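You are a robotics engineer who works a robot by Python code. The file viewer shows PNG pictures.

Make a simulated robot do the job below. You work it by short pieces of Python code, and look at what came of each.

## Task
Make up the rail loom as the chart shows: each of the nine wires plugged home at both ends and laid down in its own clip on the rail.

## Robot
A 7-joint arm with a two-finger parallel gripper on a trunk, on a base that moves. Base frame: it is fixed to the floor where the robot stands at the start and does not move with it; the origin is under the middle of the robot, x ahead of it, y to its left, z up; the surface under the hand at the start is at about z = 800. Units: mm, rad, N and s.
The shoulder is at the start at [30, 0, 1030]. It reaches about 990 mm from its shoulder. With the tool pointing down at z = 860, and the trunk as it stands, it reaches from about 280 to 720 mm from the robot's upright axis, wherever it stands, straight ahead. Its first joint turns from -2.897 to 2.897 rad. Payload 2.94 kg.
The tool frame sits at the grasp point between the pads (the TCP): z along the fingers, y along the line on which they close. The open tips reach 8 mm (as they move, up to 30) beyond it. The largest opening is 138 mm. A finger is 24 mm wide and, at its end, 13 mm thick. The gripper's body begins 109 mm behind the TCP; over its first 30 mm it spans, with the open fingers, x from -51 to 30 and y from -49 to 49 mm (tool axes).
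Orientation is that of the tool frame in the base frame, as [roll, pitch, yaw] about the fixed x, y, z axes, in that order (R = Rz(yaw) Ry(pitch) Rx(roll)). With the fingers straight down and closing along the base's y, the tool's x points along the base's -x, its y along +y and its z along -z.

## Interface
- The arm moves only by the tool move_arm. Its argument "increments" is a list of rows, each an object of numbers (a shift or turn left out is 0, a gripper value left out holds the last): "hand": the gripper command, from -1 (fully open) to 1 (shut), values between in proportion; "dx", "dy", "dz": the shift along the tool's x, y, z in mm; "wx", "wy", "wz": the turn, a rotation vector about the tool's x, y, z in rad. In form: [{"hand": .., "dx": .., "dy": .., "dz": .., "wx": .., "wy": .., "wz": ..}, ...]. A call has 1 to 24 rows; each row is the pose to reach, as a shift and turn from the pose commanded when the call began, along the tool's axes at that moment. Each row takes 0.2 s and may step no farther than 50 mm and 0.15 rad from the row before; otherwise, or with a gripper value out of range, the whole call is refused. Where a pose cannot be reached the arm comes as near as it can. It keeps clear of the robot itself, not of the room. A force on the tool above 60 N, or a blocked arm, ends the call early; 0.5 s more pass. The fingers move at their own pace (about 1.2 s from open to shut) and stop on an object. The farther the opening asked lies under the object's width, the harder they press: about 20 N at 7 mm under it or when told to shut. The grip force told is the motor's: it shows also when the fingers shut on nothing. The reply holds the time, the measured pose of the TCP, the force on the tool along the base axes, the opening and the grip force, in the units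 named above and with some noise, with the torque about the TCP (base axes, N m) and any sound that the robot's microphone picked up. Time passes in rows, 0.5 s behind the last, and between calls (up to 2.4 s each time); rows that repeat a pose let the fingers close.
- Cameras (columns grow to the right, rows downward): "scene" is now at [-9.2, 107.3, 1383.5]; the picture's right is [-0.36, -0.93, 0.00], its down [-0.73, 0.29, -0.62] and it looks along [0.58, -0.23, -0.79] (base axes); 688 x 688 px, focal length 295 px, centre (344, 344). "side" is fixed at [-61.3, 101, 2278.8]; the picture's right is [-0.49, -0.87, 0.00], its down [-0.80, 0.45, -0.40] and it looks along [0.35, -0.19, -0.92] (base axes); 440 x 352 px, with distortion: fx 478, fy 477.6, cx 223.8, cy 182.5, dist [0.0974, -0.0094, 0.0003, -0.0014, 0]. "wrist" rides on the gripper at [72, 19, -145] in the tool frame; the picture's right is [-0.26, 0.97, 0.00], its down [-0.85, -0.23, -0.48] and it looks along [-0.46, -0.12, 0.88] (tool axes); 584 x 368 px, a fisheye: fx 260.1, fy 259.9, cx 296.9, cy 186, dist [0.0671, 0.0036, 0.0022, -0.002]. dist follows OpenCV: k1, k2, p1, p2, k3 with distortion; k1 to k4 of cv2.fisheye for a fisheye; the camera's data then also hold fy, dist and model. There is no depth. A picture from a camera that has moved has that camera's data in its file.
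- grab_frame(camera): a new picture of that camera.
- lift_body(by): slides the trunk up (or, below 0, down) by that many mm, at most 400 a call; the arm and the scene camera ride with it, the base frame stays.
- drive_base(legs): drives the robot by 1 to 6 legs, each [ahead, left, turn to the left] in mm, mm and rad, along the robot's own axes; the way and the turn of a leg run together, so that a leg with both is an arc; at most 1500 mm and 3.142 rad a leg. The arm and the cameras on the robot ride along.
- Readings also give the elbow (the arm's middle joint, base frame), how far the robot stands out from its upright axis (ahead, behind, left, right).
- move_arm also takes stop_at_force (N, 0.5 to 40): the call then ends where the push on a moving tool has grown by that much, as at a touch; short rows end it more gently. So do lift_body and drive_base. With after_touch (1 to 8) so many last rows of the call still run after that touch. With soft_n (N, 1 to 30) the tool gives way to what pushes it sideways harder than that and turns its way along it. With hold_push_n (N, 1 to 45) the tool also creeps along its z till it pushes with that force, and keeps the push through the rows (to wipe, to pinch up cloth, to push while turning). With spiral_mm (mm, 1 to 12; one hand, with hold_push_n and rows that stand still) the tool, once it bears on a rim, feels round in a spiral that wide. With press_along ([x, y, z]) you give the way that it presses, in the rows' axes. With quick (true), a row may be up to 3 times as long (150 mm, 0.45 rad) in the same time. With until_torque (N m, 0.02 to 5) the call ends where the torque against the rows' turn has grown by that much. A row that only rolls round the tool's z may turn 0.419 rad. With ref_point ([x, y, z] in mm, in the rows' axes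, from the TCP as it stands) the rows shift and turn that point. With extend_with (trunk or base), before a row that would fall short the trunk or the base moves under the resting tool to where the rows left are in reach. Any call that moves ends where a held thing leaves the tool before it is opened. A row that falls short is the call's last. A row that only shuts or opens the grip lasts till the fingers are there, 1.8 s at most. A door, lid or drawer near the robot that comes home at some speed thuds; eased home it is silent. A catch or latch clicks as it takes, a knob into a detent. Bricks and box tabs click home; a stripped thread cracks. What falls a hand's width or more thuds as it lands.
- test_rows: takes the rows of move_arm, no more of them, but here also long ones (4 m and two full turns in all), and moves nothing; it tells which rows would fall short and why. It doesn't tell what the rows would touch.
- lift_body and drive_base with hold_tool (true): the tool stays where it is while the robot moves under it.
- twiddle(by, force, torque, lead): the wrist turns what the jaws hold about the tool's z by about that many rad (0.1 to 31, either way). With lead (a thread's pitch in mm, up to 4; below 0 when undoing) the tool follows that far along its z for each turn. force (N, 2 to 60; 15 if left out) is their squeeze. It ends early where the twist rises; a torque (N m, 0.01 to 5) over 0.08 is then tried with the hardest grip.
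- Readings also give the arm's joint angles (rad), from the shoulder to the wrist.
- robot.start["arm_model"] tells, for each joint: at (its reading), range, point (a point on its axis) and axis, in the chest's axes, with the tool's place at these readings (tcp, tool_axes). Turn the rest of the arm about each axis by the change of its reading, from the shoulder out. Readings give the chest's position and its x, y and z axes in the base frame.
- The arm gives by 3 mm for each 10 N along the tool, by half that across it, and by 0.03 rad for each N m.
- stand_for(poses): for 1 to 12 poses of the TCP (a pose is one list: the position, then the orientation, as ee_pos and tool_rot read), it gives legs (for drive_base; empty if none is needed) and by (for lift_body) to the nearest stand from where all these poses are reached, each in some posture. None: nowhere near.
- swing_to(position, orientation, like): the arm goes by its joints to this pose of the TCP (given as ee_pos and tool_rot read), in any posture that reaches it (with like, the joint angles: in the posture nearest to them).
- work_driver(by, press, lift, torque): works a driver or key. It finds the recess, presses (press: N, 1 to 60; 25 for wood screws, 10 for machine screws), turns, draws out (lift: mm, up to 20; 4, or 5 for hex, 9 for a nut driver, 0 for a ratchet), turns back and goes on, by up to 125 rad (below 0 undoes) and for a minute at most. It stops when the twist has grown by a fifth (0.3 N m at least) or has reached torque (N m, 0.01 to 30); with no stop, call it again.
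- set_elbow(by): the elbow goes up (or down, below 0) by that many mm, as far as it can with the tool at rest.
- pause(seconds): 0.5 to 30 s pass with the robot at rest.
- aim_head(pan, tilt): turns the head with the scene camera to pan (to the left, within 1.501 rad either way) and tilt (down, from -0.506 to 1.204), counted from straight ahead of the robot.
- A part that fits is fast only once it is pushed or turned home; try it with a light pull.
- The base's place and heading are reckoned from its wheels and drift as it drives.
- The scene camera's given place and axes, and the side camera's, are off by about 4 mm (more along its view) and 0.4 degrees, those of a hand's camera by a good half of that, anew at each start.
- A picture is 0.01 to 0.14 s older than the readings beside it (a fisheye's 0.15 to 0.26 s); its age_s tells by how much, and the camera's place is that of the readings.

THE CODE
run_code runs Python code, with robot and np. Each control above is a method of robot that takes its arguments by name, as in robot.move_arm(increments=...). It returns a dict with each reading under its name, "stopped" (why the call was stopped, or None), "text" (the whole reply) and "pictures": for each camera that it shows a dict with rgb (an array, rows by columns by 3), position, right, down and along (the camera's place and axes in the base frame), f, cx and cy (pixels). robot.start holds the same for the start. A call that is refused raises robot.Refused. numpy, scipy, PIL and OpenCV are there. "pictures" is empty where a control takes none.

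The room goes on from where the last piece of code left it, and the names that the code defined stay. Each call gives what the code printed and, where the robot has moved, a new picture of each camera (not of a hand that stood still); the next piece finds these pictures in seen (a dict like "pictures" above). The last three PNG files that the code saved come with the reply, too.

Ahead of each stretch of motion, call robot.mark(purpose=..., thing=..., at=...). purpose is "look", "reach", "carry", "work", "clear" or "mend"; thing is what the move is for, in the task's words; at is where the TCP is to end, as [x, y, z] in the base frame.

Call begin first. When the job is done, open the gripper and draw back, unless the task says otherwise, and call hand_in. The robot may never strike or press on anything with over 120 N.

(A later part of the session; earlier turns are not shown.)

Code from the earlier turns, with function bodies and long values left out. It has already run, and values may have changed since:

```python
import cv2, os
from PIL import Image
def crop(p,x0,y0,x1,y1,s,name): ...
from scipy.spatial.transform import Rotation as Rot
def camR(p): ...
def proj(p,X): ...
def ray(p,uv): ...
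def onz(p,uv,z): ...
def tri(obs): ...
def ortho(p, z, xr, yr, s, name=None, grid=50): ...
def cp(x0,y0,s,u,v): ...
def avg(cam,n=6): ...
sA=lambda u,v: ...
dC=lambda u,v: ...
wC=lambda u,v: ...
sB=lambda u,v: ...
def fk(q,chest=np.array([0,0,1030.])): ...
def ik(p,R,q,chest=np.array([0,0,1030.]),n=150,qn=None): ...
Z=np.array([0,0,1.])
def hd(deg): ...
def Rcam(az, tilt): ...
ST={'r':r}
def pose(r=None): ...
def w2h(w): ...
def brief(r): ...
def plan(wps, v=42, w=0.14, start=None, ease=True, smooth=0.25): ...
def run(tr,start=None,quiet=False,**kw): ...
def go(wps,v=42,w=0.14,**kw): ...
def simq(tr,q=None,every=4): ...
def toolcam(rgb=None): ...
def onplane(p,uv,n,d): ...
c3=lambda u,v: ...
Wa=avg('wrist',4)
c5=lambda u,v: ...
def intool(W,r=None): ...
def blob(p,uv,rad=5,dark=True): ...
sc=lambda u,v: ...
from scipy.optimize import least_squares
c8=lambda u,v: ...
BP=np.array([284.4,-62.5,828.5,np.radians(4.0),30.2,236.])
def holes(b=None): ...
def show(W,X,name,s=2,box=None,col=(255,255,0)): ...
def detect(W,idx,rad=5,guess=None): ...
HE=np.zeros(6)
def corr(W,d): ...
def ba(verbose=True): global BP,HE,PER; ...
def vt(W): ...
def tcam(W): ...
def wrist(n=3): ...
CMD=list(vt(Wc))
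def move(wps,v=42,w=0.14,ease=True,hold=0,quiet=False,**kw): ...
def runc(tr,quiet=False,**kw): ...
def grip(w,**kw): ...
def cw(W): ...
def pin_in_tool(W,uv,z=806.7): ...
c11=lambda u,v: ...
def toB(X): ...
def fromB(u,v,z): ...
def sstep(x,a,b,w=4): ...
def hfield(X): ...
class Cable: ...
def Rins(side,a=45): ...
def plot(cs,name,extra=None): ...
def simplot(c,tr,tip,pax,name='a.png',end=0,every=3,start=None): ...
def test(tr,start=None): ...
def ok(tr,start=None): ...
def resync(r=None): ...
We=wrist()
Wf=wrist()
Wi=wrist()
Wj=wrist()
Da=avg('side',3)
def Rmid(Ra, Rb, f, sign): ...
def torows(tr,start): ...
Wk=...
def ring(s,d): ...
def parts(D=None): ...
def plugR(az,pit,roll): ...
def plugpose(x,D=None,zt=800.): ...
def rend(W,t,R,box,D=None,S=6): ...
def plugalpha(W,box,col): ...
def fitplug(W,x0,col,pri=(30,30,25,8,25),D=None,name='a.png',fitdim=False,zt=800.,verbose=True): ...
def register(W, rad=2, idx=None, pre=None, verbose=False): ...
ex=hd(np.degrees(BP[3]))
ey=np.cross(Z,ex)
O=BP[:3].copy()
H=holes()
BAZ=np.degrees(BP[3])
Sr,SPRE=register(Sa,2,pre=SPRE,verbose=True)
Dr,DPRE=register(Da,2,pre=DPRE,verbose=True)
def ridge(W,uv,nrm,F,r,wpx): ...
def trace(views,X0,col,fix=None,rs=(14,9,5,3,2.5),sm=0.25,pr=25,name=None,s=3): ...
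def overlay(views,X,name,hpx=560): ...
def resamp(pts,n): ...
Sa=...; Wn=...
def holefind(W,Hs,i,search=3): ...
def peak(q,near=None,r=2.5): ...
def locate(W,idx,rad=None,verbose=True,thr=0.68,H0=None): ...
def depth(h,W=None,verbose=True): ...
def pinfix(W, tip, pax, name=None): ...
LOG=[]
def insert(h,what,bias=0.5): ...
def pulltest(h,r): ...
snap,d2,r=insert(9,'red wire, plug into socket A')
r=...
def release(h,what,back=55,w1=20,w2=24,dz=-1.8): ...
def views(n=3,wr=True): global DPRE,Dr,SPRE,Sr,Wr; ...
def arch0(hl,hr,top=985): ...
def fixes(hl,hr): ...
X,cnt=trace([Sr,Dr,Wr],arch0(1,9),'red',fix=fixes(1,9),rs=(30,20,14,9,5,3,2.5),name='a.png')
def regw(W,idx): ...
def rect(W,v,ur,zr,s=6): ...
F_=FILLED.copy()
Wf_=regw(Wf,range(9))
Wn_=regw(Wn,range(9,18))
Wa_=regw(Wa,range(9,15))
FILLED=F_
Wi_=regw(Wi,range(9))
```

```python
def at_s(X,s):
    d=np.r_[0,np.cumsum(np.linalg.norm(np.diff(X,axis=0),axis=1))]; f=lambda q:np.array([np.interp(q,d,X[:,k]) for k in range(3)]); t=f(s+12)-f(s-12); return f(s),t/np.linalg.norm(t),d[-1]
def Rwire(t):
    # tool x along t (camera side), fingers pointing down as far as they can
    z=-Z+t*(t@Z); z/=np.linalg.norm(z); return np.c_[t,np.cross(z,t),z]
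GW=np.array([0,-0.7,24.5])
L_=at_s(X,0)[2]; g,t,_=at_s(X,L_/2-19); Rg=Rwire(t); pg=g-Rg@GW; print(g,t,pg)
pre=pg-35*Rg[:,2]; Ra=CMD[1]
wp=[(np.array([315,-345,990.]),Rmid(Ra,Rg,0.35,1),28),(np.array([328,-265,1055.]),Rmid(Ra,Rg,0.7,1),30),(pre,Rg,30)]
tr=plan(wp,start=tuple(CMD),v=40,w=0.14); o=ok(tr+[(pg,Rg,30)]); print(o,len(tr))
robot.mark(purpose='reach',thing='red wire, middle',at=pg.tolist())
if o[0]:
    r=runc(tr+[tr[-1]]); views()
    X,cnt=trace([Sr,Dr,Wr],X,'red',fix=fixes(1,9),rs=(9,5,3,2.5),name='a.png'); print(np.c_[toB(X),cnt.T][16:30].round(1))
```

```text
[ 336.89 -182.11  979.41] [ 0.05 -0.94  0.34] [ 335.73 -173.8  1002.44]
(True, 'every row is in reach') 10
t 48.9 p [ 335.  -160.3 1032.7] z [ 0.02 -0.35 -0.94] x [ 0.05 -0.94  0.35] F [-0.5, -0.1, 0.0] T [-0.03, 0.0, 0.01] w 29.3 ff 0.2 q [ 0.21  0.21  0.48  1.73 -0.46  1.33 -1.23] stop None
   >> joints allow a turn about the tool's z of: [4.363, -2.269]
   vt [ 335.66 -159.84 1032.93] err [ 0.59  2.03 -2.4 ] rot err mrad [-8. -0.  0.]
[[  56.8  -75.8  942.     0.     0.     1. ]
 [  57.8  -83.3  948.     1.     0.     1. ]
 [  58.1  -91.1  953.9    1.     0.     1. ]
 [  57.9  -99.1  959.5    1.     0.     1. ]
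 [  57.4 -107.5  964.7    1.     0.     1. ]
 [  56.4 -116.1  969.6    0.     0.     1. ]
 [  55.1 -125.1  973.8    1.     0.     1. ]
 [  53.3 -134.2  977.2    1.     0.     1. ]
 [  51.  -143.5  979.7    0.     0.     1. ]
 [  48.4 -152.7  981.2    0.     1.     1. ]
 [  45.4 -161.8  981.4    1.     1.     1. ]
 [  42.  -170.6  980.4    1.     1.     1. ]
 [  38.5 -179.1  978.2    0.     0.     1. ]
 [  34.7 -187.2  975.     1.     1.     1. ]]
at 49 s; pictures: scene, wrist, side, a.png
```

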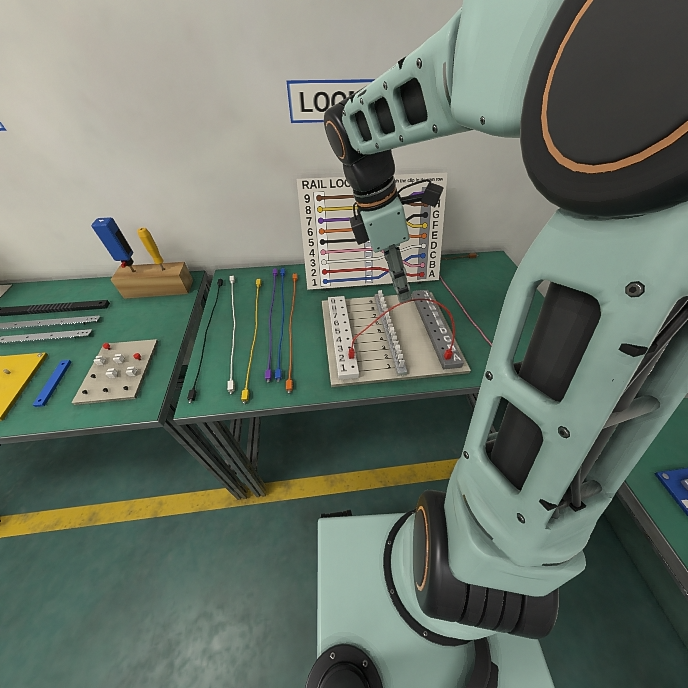

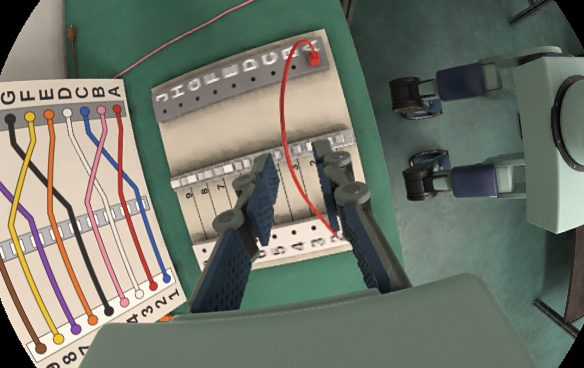

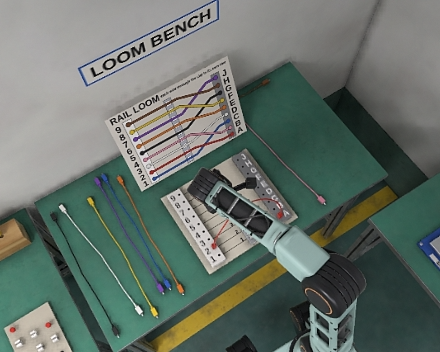

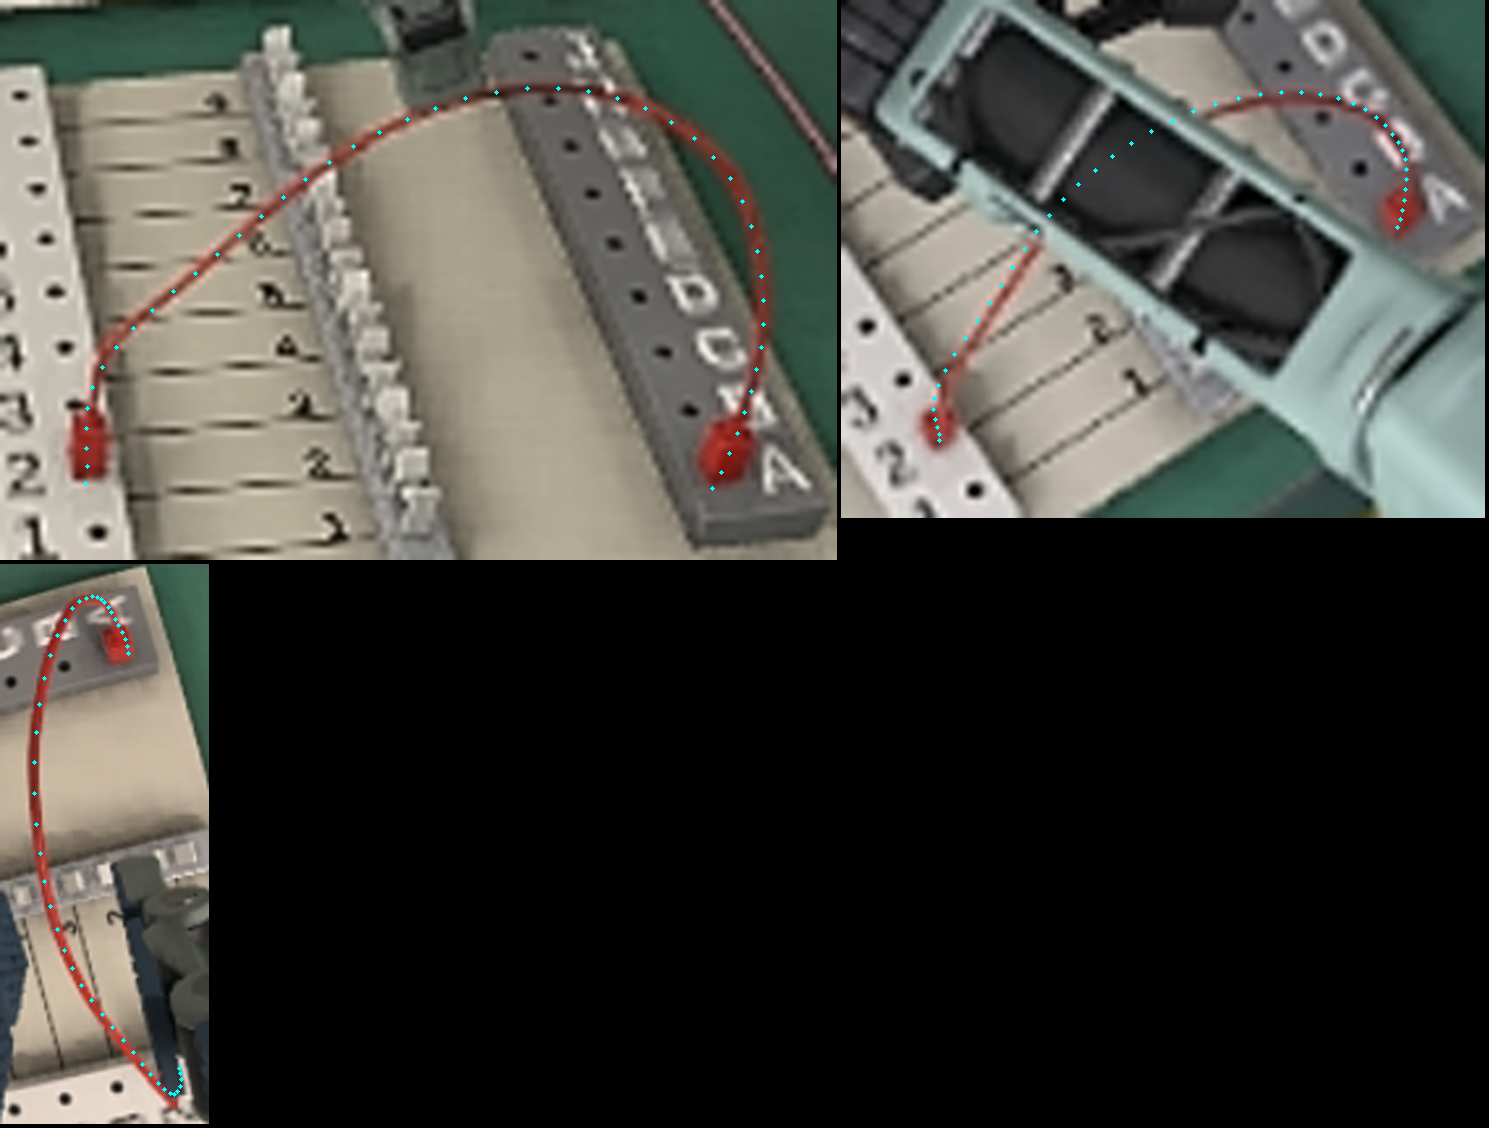

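```python
OBS=[]
F_=FILLED.copy()
for nm,W,fl,idx in [('Wf',Wf,set(),range(9)),('Wi',Wi,{1},range(9)),('Wj',Wj,{1},range(9)),('Wk',Wk,{1},range(9,18)),('Wn',Wn,{1},range(9,18)),('Wr',Wr,{1,9},range(18)),('We',We,set(),range(9,18))]:
    FILLED=fl; Hn,o=locate(W,idx,verbose=True,thr=0.8); e=np.linalg.norm(proj(W,Hn[list(o)])-np.array(list(o.values())),axis=1); OBS.append((nm,W,{i:u for (i,u),q in zip(o.items(),e) if q<0.6}))
FILLED=F_
BPs=BP.copy(); ba(); print(BPs)
```

```text
board shift [-1.39  0.86 -0.33] rot mrad [ 0.34 -6.38  0.96] res {0: 0.1, 1: 0.1, 2: 0.3, 3: 0.2, 4: 0.1, 5: 0.1, 6: 0.3, 7: 0.1, 8: 0.2}
board shift [ 1.12 -0.66 -0.2 ] rot mrad [ 0.21 -3.36 -3.67] res {0: 0.0, 2: 0.1, 3: 0.0, 4: 0.3, 5: 0.5, 6: 0.1, 7: 0.4, 8: 0.2}
board shift [ 0.24 -0.36  0.32] rot mrad [ 0.3  -5.31 -0.1 ] res {0: 0.1, 2: 0.1, 3: 0.2, 4: 0.2, 5: 0.1, 6: 0.2, 7: 0.1, 8: 0.1}
board shift [ 3.54  1.25 -1.68] rot mrad [-0.13  1.94  4.88] res {10: 0.1, 11: 0.1, 12: 0.1, 15: 0.1, 16: 0.1, 17: 0.0}
board shift [ 4.43  1.13 -0.38] rot mrad [ 0.01 -0.12 -5.78] res {9: 0.1, 10: 0.1, 11: 0.1, 12: 0.0, 13: 0.1, 14: 0.1, 15: 0.0, 16: 0.0, 17: 0.1}
board shift [ 5.3  -0.07 -0.92] rot mrad [ 2.46 -2.4  -5.73] res {2: 0.1, 3: 0.0, 4: 0.1, 8: 0.1, 10: 0.1, 11: 0.1, 12: 0.1, 13: 0.1, 14: 0.1, 15: 0.1, 16: 0.0, 17: 0.1}
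board shift [ 2.32 -0.11 -0.68] rot mrad [-0.06  0.85 -3.23] res {9: 0.0, 10: 0.0, 11: 0.1, 12: 0.1, 13: 0.1, 14: 0.1, 15: 0.1, 16: 0.0, 17: 0.0}
board [284.19 -68.96 830.65] 4.028844150640097 [ 29.93 229.68] HE [ 0.85 -0.91 -0.27] [-1.29  3.79 -4.14]
Wf [ 1.92 -0.19  0.88] [-0.74 -0.3  -0.99] rms 0.16 max 0.4
Wi [-0.77  0.1  -0.32] [ 0.1   0.01 -0.73] rms 0.18 max 0.46
Wj [ 0.1  -0.49  0.17] [ 0.53 -0.65 -1.02] rms 0.11 max 0.24
Wk [-0.33  0.25 -0.75] [-0.65 -1.13  4.68] rms 0.11 max 0.17
Wn [-0.16 -0.34  0.3 ] [0.97 1.39 1.19] rms 0.08 max 0.18
Wr [ 0.59  0.28 -0.18] [ 0.22  1.8  -3.26] rms 0.08 max 0.29
We [-0.56  0.24 -0.1 ] [-0.74 -0.08  0.09] rms 0.06 max 0.13
[282.2  -69.5  831.3    0.07  30.   230.  ]
at 49 s; pictures: none, as the robot has not moved
```

```python
def setboard(b):
    global ex,ey,O,H,BAZ
    BP[:]=b; BP[4]=30; BP[5]=230; ex=hd(np.degrees(BP[3])); ey=np.cross(Z,ex); O=BP[:3].copy(); H=holes(); BAZ=np.degrees(BP[3])
setboard([284.0,-68.8,830.7,np.radians(4.03),30,230])
def reg(W,verbose=True,thr=0.8):
    c0=corr(W,HE); G=proj(c0,H); idx=[i for i in range(18) if i not in FILLED and 12<G[i,0]<572 and 12<G[i,1]<356 and (H[i]-c0['position'])@c0['along']>0]
    try: Hn,o=locate(c0,idx,verbose=False,thr=thr)
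    except Exception as e_: o={}
    if len(o)<2:
        if verbose: print('reg: too few holes')
        return c0
    ii=list(o); U=np.array([o[i] for i in ii])
    f=lambda d:np.r_[((proj(corr(c0,d),H[ii])-U)/0.2).ravel(),d[:3]/1.3,d[3:]/0.003]
    s=least_squares(f,np.zeros(6),x_scale=[1,1,1,.003,.003,.003],loss='cauchy',f_scale=2.5); c=corr(c0,s.x)
    if verbose: print('reg',ii,s.x[:3],s.x[3:]*1000,np.linalg.norm(proj(c,H[ii])-U,axis=1).round(1))
    return c
def views(n=3,sync=True):
    global Sr,Dr,Wr
    Sr,_=register(avg('scene',n),2,pre=SPRE); Dr,_=register(avg('side',n),2,pre=DPRE); Wr=reg(wrist(n))
    if sync: CMD[0],CMD[1]=vt(Wr)
    return Sr,Dr,Wr
_,SPRE=register(Sa,2,pre=SPRE); _,SPRE=register(Sa,2,pre=SPRE,verbose=True); _,DPRE=register(Da,2,pre=DPRE); _,DPRE=register(Da,2,pre=DPRE,verbose=True)
Dprev=register(seen['side'],2,pre=DPRE)[0]
views()
X,cnt=trace([Sr,Dr,Wr],X,'red',fix=fixes(1,9),rs=(9,5,3,2.5)); print(np.c_[toB(X),cnt.T][18:26].round(1))
L_=at_s(X,0)[2]; g,t,_=at_s(X,L_/2-19); Rg=Rwire(t); pg=g-Rg@GW; print(L_,toB(g),t,pg,CMD[0])
```

```text
reg [0, 3, 4, 5, 6, 7, 8, 10, 11, 12, 13, 14, 15, 16, 17] [-0.2  -0.07  0.23] [-0.1   0.3  -0.12] [0.1 0.1 0.  0.  0.1 0.  0.1 0.  0.  0.  0.1 0.  0.1 0.1 0. ]
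reg [0, 2, 3, 4, 5, 6, 7, 8, 10, 11, 12, 13, 14, 15, 16, 17] [ 0.02 -0.21  0.22] [-0.14 -0.01 -0.14] [0.2 0.1 0.1 0.1 0.  0.1 0.  0.1 0.1 0.1 0.1 0.  0.  0.  0.1 0.1]
reg [2, 3, 4, 8, 10, 11, 12, 13, 14, 15, 16, 17] [ 0.94  0.78 -0.72] [ 1.26  1.05 -3.68] [0.  0.  0.  0.2 0.1 0.  0.1 0.  0.1 0.1 0.  0.1]
[[  52.4  -89.4  958.3    1.     0.     1. ]
 [  52.6  -97.5  963.9    1.     0.     1. ]
 [  52.2 -106.   969.2    1.     0.     1. ]
 [  51.4 -114.8  973.9    0.     0.     1. ]
 [  50.2 -123.9  978.     1.     0.     1. ]
 [  48.5 -133.2  981.3    1.     0.     1. ]
 [  46.4 -142.6  983.6    0.     0.     1. ]
 [  43.9 -152.   984.7    0.     1.     1. ]]
458.3931802837324 [[  51.04 -117.74  975.24]] [-0.05 -0.91  0.42] [ 343.09 -172.44  997.51] [ 333.03 -159.6  1033.66]
at 49 s; pictures: none, as the robot has not moved
```

```python
r=move([(pg-14*Rg[:,2],Rg,26),(pg,Rg,22)],v=20,hold=0)
r=grip(0); Wg1=wrist(); Sg1=avg('scene',3)
Rc=Rcam(BAZ+270,-4); pc=fromB(28,-96,866)-Rc@GW; p0=CMD[0].copy()
robot.mark(purpose='carry',thing='red wire to clip 2',at=pc.tolist())
if 1.0<r['width']<6:
    r=move([(p0+(pc-p0)*[0.45,0.6,0.35],Rmid(CMD[1],Rc,0.6,1)),(pc,Rc)],v=24,w=0.1,hold=1)
    views(); crop(Sr,320,270,480,390,7,'a.png'); show(Wr,[fromB(u,v,851) for u in(21.3,38.7) for v in (-110,-120)],'b.png',5,(190,20,410,220)); crop(Sg1,370,255,440,320,9,'c.png')
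```

```text
t 50.0 p [ 344.2 -174.3  999.6] z [-0.02 -0.41 -0.91] x [-0.06 -0.91  0.41] F [0.3, -0.9, 0.5] T [0.01, -0.01, 0.01] w 22.1 ff 0.0 q [ 0.16  0.3   0.45  1.73 -0.55  1.33 -1.04] stop None
   >> joints allow a turn about the tool's z of: [4.189, -2.094]
   vt [ 344.43 -173.28 1000.21] err [ 1.35 -0.85  2.7 ] rot err mrad [  4.  -2. -10.]
t 50.8 p [ 344.4 -174.5  999.4] z [-0.02 -0.41 -0.91] x [-0.06 -0.91  0.41] F [-0.4, 0.3, 0.1] T [0.0, 0.02, -0.02] w 3.0 ff 19.9 q [ 0.16  0.3   0.45  1.73 -0.55  1.33 -1.04] stop None
   >> mean force: [-0.12, -0.38, 0.1]
   >> joints allow a turn about the tool's z of: [4.189, -2.094]
   vt [ 344.59 -173.57 1000.  ] err [ 1.5  -1.13  2.49] rot err mrad [  4.  -2. -10.]
t 53.0 p [ 319.1 -163.8  890.7] z [-0.    0.07 -1.  ] x [ 0.06 -1.   -0.07] F [-0.2, -0.4, -0.1] T [0.01, -0.03, -0.01] w 3.0 ff 20.1 q [ 0.49  0.32  0.49  2.   -0.1   0.86 -1.59] stop None
   >> joints allow a turn about the tool's z of: [4.887, -2.269]
   vt [ 318.09 -163.56  891.28] err [-0.01  0.79  0.84] rot err mrad [ 5. -4. -9.]
reg [5, 6, 7, 8, 13, 14, 15, 16, 17] [-1.25 -0.21  0.28] [ 2.74  0.46 -1.81] [0.  0.1 0.2 0.  0.1 0.1 0.1 0.1 0.1]
at 53 s; pictures: scene, wrist, side, a.png, b.png, c.png
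```

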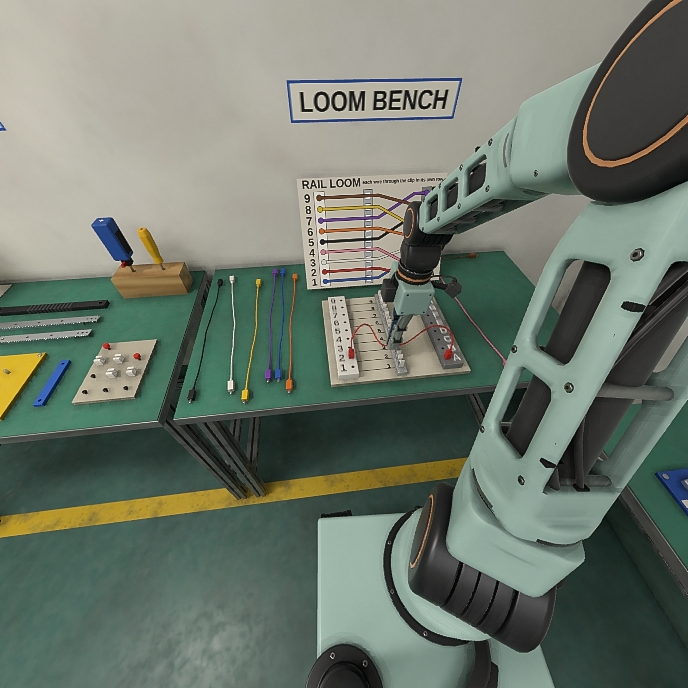

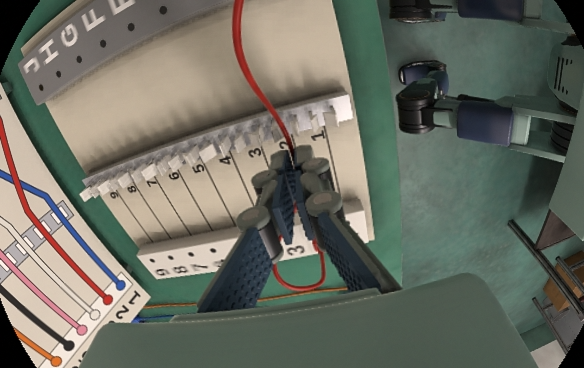

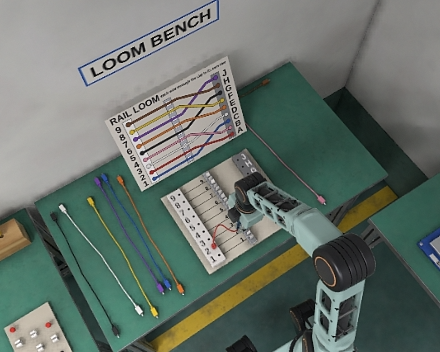

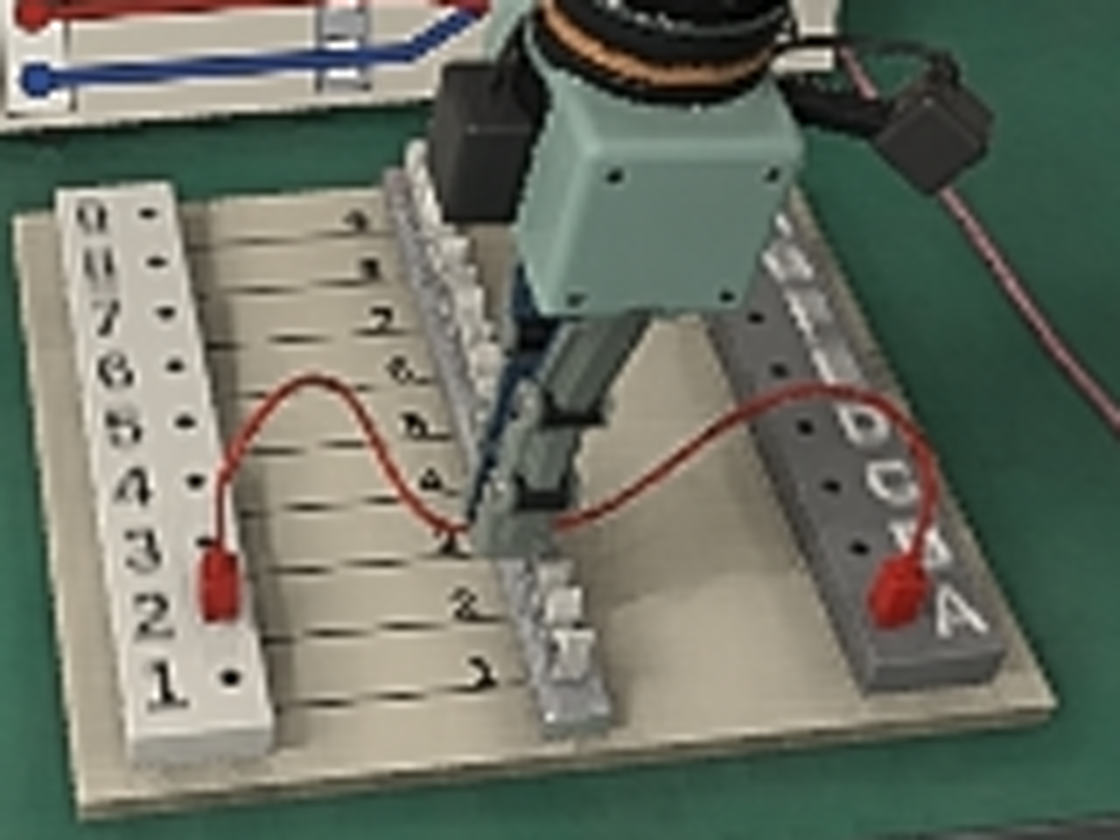

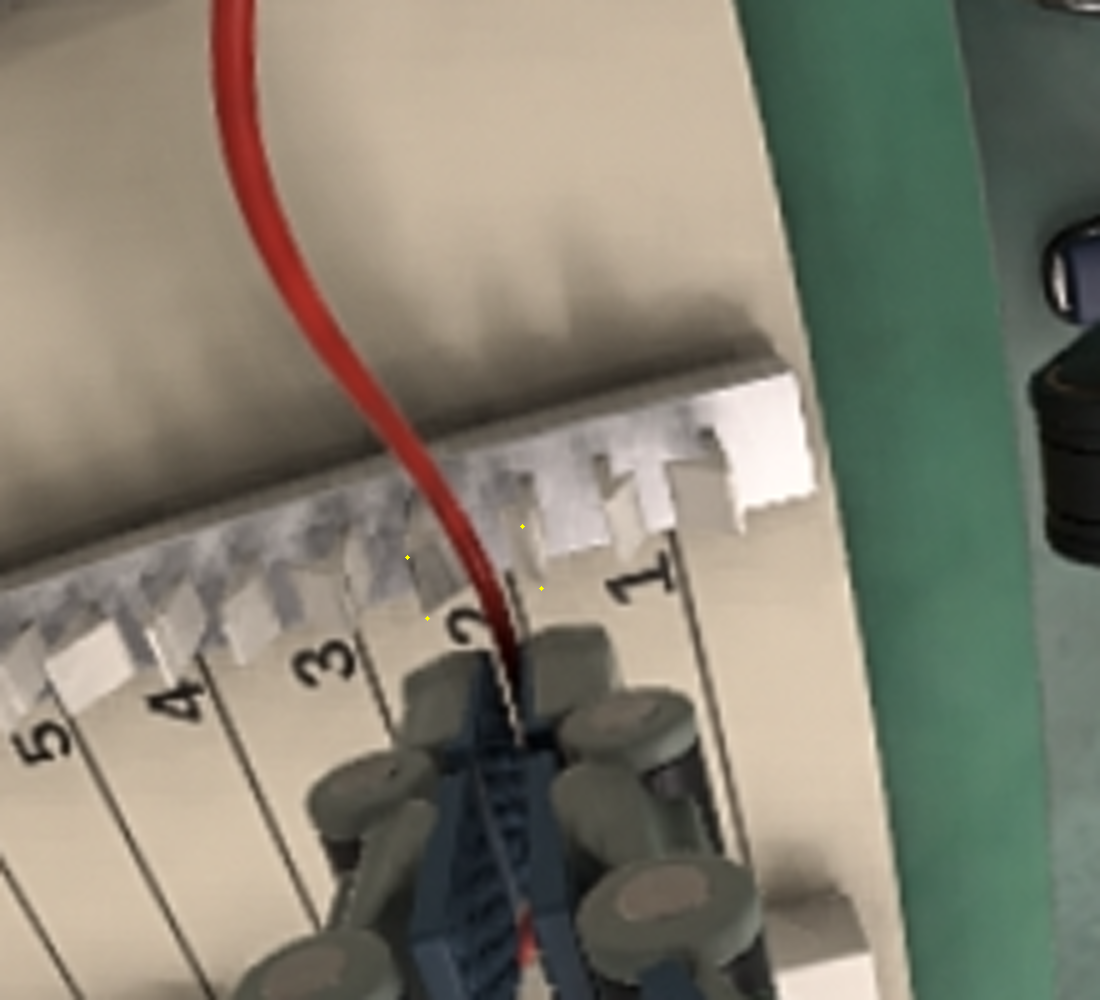

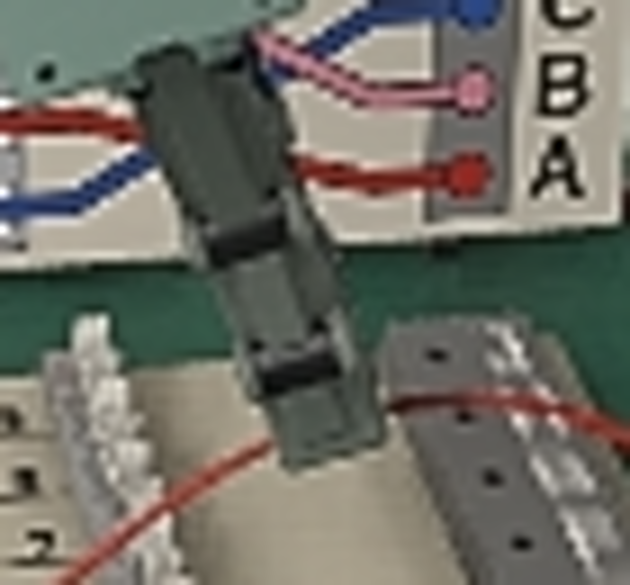

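```python
def m0(hl,hr,gz=866,top=920,gu=None):
    a,b=toB(H[hl])[0],toB(H[hr])[0]; gu=a[0] if gu is None else gu; f=fromB
    return resamp([f(a[0],0,821.7),f(a[0],0,843),f(a[0],0,864),f(a[0],-6,top-25),f(a[0],-35,top),f(a[0],-62,(top+gz)/2),f(gu,-90,gz+2),f(gu,-115,gz+2),f(gu*.8+b[0]*.2,-150,(top+gz)/2),f(gu*.4+b[0]*.6,-195,top),f(b[0],-224,top-25),f(b[0],-230,864),f(b[0],-230,843),f(b[0],-230,821.7)],61)
def fixes(hl,hr,n=47):
    k=2; l=456/(n-1); return {0:H[hl]-9*Z,k:H[hl]+(k*l-9)*Z,-1:H[hr]-9*Z,-1-k:H[hr]+(k*l-9)*Z}
X,cnt=trace([Sr,Dr,Wr],m0(1,9),'red',fix=fixes(1,9,61),rs=(20,14,9,5,3,2.5),sm=0.5,name='a.png'); p,R=vt(Wr)
print(np.c_[toB(X),cnt.T,(X-p)@R][20:38].round(1)); print(toB(p+R@[0,0,29.5]))
```

```text
[[  25.8  -51.6  904.     1.     0.     1.   -47.2    1.   -10. ]
 [  26.6  -55.4  895.1    1.     0.     0.   -42.7    0.3   -1.4]
 [  27.9  -59.4  886.4    0.     0.     0.   -38.1   -1.1    6.9]
 [  29.3  -63.9  878.3    1.     1.     0.   -33.1   -2.4   14.7]
 [  30.1  -68.9  871.1    1.     1.     0.   -27.5   -3.2   21.6]
 [  30.3  -74.8  865.1    1.     1.     0.   -21.2   -3.4   27.1]
 [  30.   -81.7  860.7    1.     0.     0.   -14.    -3.1   31. ]
 [  29.4  -89.3  858.1    0.     0.     0.    -6.2   -2.5   33. ]
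 [  28.7  -97.4  857.2    0.     0.     0.     1.9   -1.8   33.3]
 [  28.2 -105.7  857.7    0.     0.     0.    10.1   -1.3   32.2]
 [  28.  -113.8  859.4    0.     0.     1.    18.1   -1.1   29.9]
 [  28.1 -121.7  862.2    1.     0.     1.    25.7   -1.3   26.5]
 [  28.5 -129.   866.1    1.     0.     1.    32.8   -1.8   22.1]
 [  29.1 -135.8  870.7    1.     0.     1.    39.2   -2.4   17. ]
 [  29.8 -142.1  875.9    1.     0.     1.    45.1   -3.1   11.4]
 [  30.5 -148.   881.4    1.     0.     1.    50.6   -3.8    5.5]
 [  31.  -153.5  887.1    1.     0.     1.    55.7   -4.4   -0.6]
 [  31.4 -158.9  892.8    1.     0.     1.    60.6   -4.8   -6.7]]
[[ 26.86 -95.79 861.13]]
at 53 s; pictures: a.png
```

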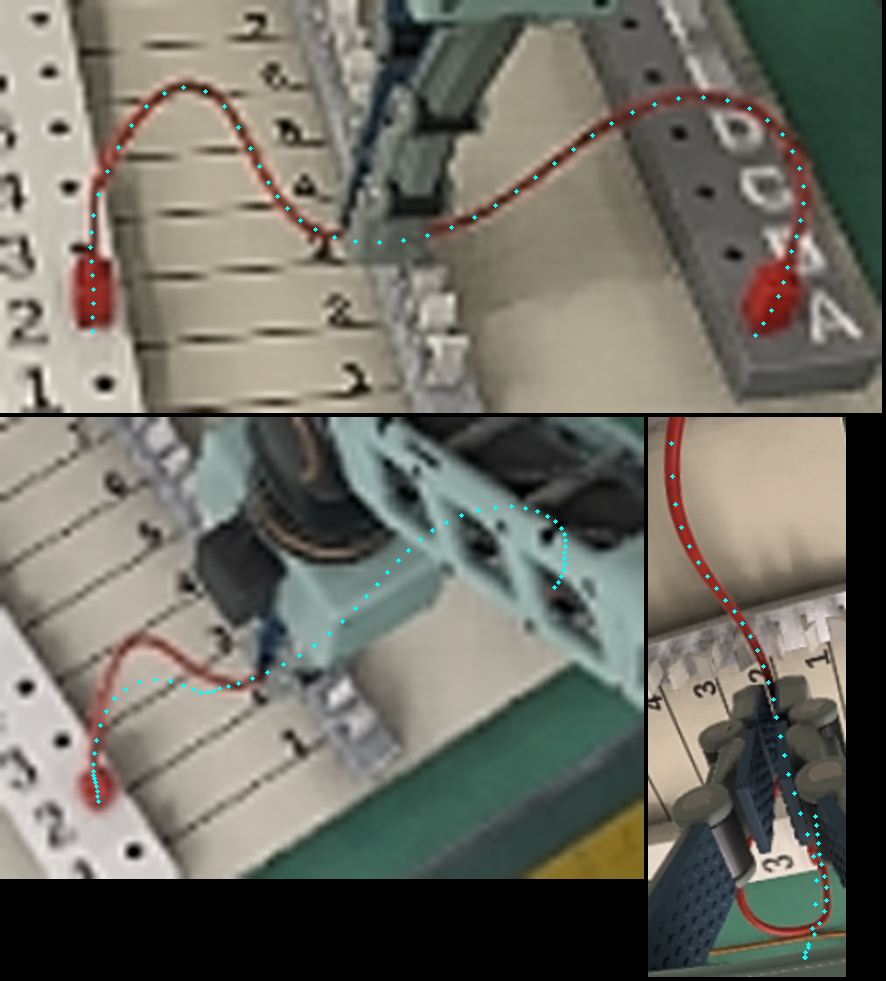

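```python
Image.fromarray(show(Sr,[p+R@[x,y,29.5] for x in(-12,12) for y in (14,-0.7)],None,14,(375,325,415,365))).save('c.png')
Rc=Rcam(BAZ+270,-4); tipc=np.array([0,-0.7,29.5])
pa=fromB(28,-96,852)-Rc@tipc; pb=fromB(28,-96,825.5)-Rc@tipc
robot.mark(purpose='work',thing='red wire into clip 2',at=pb.tolist())
r=move([(pa,Rc),(pb,Rc)],v=3.5,ease=False,hold=1,stop_at_force=8)
views(sync=False); p,R=vt(Wr); print(toB(p+R@tipc)); crop(Sr,320,270,480,390,7,'a.png'); crop(Wr,230,80,350,190,9,'b.png')
```

```text
t 55.6 p [ 319.2 -164.6  853.9] z [-0.    0.07 -1.  ] x [ 0.06 -1.   -0.07] F [-0.5, 0.2, -0.1] T [-0.01, 0.0, -0.04] w 3.0 ff 19.5 q [ 0.46  0.39  0.47  2.02 -0.14  0.77 -1.56] stop None
   >> joints allow a turn about the tool's z of: [5.585, -2.269]
   vt [ 319.81 -164.56  855.29] err [1.69 0.14 0.36] rot err mrad [ 4. -2. -9.]
reg [2, 5, 6, 7, 8, 13, 14, 15, 16] [0.54 0.39 0.35] [ 1.52 -0.84 -1.1 ] [0.3 0.1 0.2 0.5 0.1 0.1 0.1 0.1 0.2]
[[ 27.86 -95.79 825.54]]
at 56 s; pictures: scene, wrist, side, c.png, a.png, b.png
```

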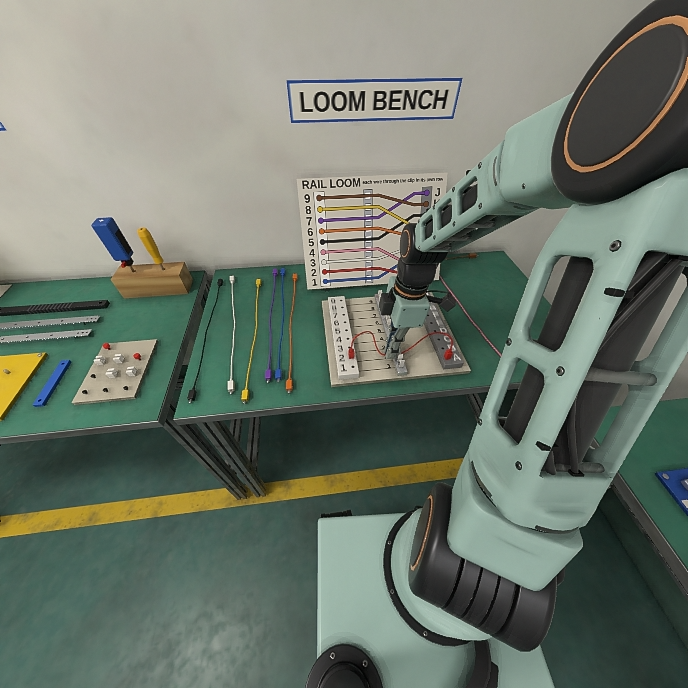

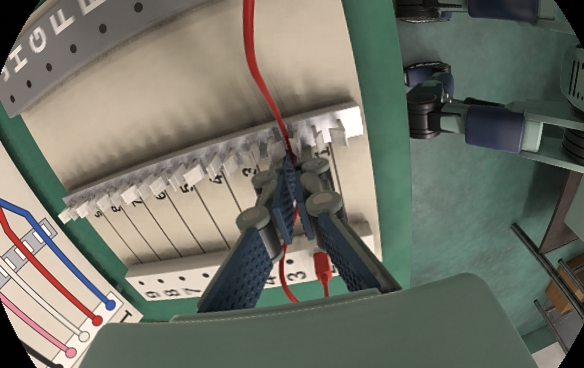

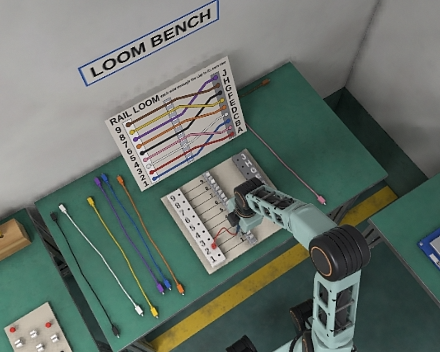

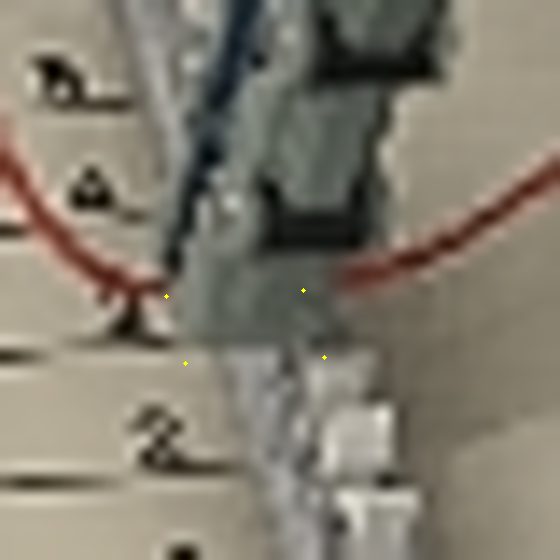

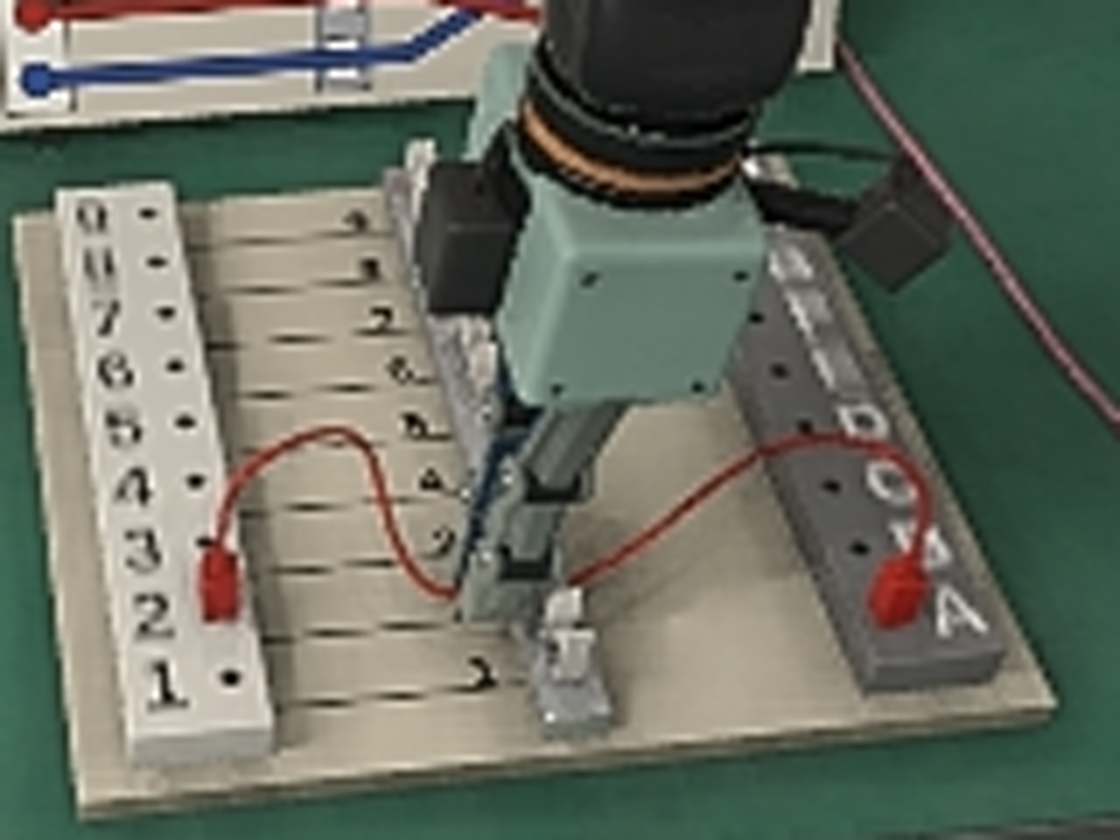

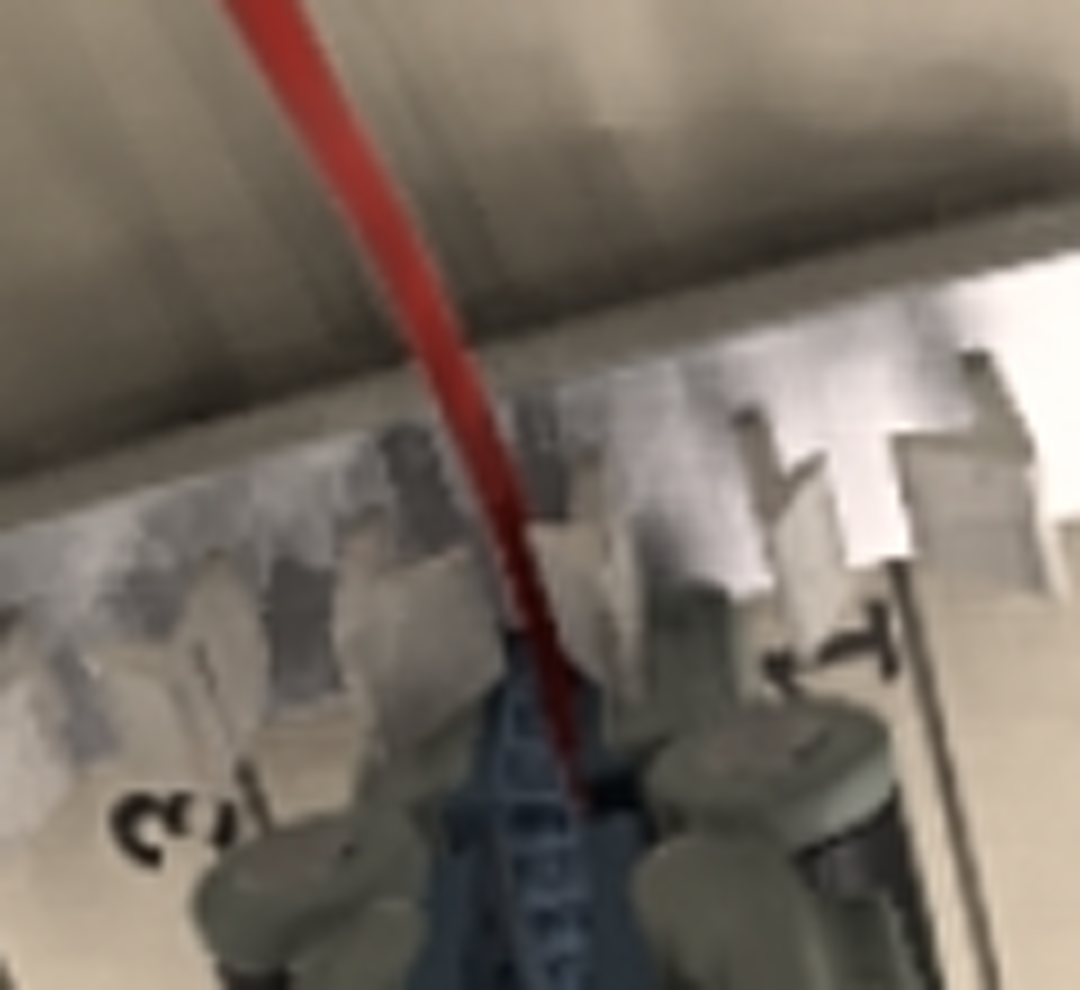

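```python
X0=m0(1,9,gz=828,top=895); X0[8:24]+=np.sin(np.linspace(0,np.pi,16))[:,None]*ex*25
X,cnt=trace([Sr,Dr,Wr],X0,'red',fix=fixes(1,9,61),rs=(20,14,9,5,3,2.5),sm=0.5,name='a.png'); p,R=vt(Wr)
print(np.c_[toB(X),cnt.T,(X-p)@R][24:40].round(1))
W8=avg('wrist',10); crop(W8,265,120,315,175,20,'b.png')
```

```text
[[  30.   -73.6  833.2    1.     0.     0.   -22.7   -2.8   23.5]
 [  29.3  -78.9  828.8    1.     1.     0.   -17.1   -2.1   27.5]
 [  28.7  -85.   825.6    0.     0.     0.   -10.7   -1.5   30.2]
 [  28.3  -91.9  823.9    0.     0.     0.    -3.8   -1.1   31.4]
 [  28.1  -99.1  823.5    0.     0.     0.     3.4   -0.9   31.3]
 [  28.1 -106.4  824.     0.     0.     0.    10.7   -0.9   30.2]
 [  28.2 -113.7  825.5    0.     0.     0.    17.8   -1.1   28.2]
 [  28.3 -120.6  828.     0.     0.     1.    24.6   -1.2   25.2]
 [  28.2 -127.   831.5    0.     0.     1.    30.7   -1.2   21.3]
 [  28.1 -132.8  835.7    1.     0.     1.    36.2   -1.    16.7]
 [  27.8 -138.   840.4    1.     0.     1.    41.    -0.8   11.6]
 [  27.5 -142.6  845.5    1.     0.     1.    45.2   -0.5    6.1]
 [  27.1 -146.9  851.     1.     0.     1.    49.1   -0.2    0.3]
 [  26.8 -151.   856.8    1.     0.     1.    52.8    0.1   -5.7]
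 [  26.5 -155.   862.9    1.     0.     1.    56.4    0.5  -12.1]
 [  26.1 -159.1  869.2    1.     0.     1.    59.9    0.8  -18.7]]
at 56 s; pictures: a.png, b.png
```

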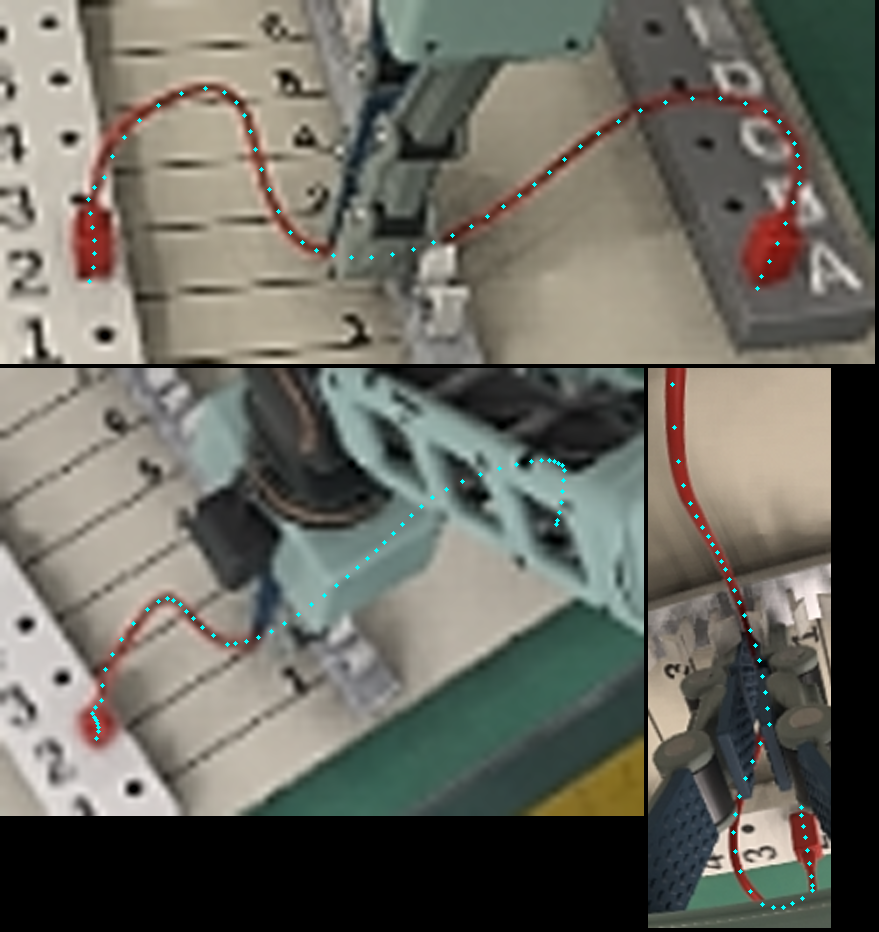

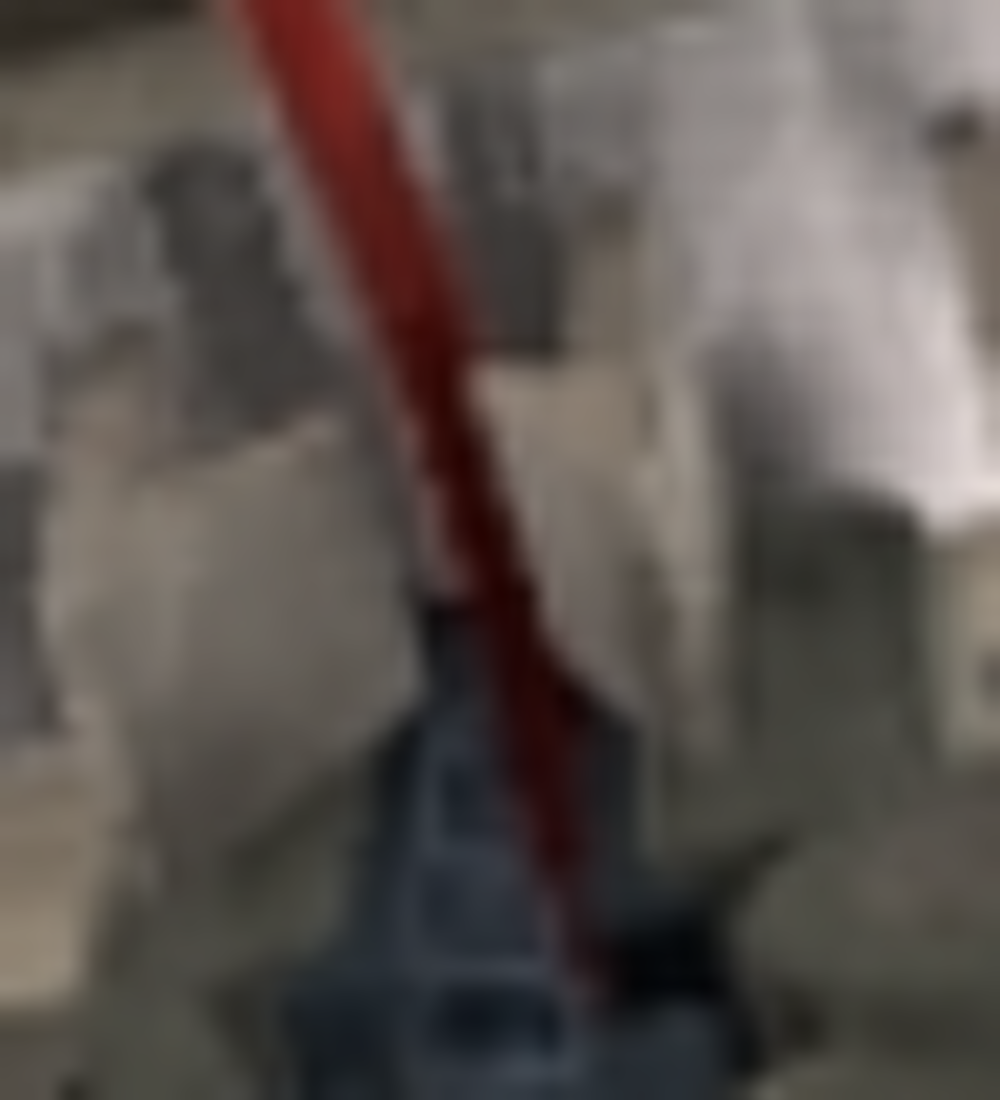

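```python
p,R=CMD[0]+5.5*ex,CMD[1]
r=move([(p,R)],v=3,ease=False,quiet=True)
robot.mark(purpose='clear',thing='red wire in clip 2',at=(p+70*Z).tolist())
r=grip(14)
Wq=wrist(); crop(Wq,230,80,350,190,7,'c.png')
r=move([(p+30*Z,R,16),(p+75*Z,R,24)],v=25,hold=1)
views(); crop(Sr,320,270,480,390,7,'a.png'); crop(Wr,220,40,360,190,7,'b.png')
```

```text
t 57.0 p [ 325.6 -163.5  855.2] z [-0.01  0.07 -1.  ] x [ 0.06 -1.   -0.07] F [-0.9, 0.6, 2.0] T [-0.03, 0.02, -0.03] w 13.9 ff 0.1 q [ 0.46  0.41  0.46  1.99 -0.15  0.8  -1.55] stop None
   >> mean force: [-0.54, 0.06, 1.46]
   >> joints allow a turn about the tool's z of: [5.585, -2.269]
   vt [ 326.67 -164.08  855.99] err [3.06 0.24 1.06] rot err mrad [  2.   7. -10.]
t 58.9 p [ 325.7 -165.4  930.8] z [ 0.    0.07 -1.  ] x [ 0.07 -1.   -0.07] F [0.8, 0.2, 0.4] T [0.01, -0.02, 0.02] w 24.1 ff 0.0 q [ 0.5   0.28  0.5   1.92 -0.07  0.98 -1.61] stop None
   >> joints allow a turn about the tool's z of: [4.887, -2.269]
   vt [ 326.26 -164.83  931.59] err [ 2.65 -0.52  1.67] rot err mrad [ 2. -5. -4.]
reg [6, 7, 8, 13, 14, 15, 16, 17] [ 0.22  0.34 -0.07] [ 1.23  1.34 -1.22] [0.1 0.1 0.2 0.1 0.  0.  0.  0.1]
at 59 s; pictures: scene, wrist, side, c.png, a.png, b.png
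```

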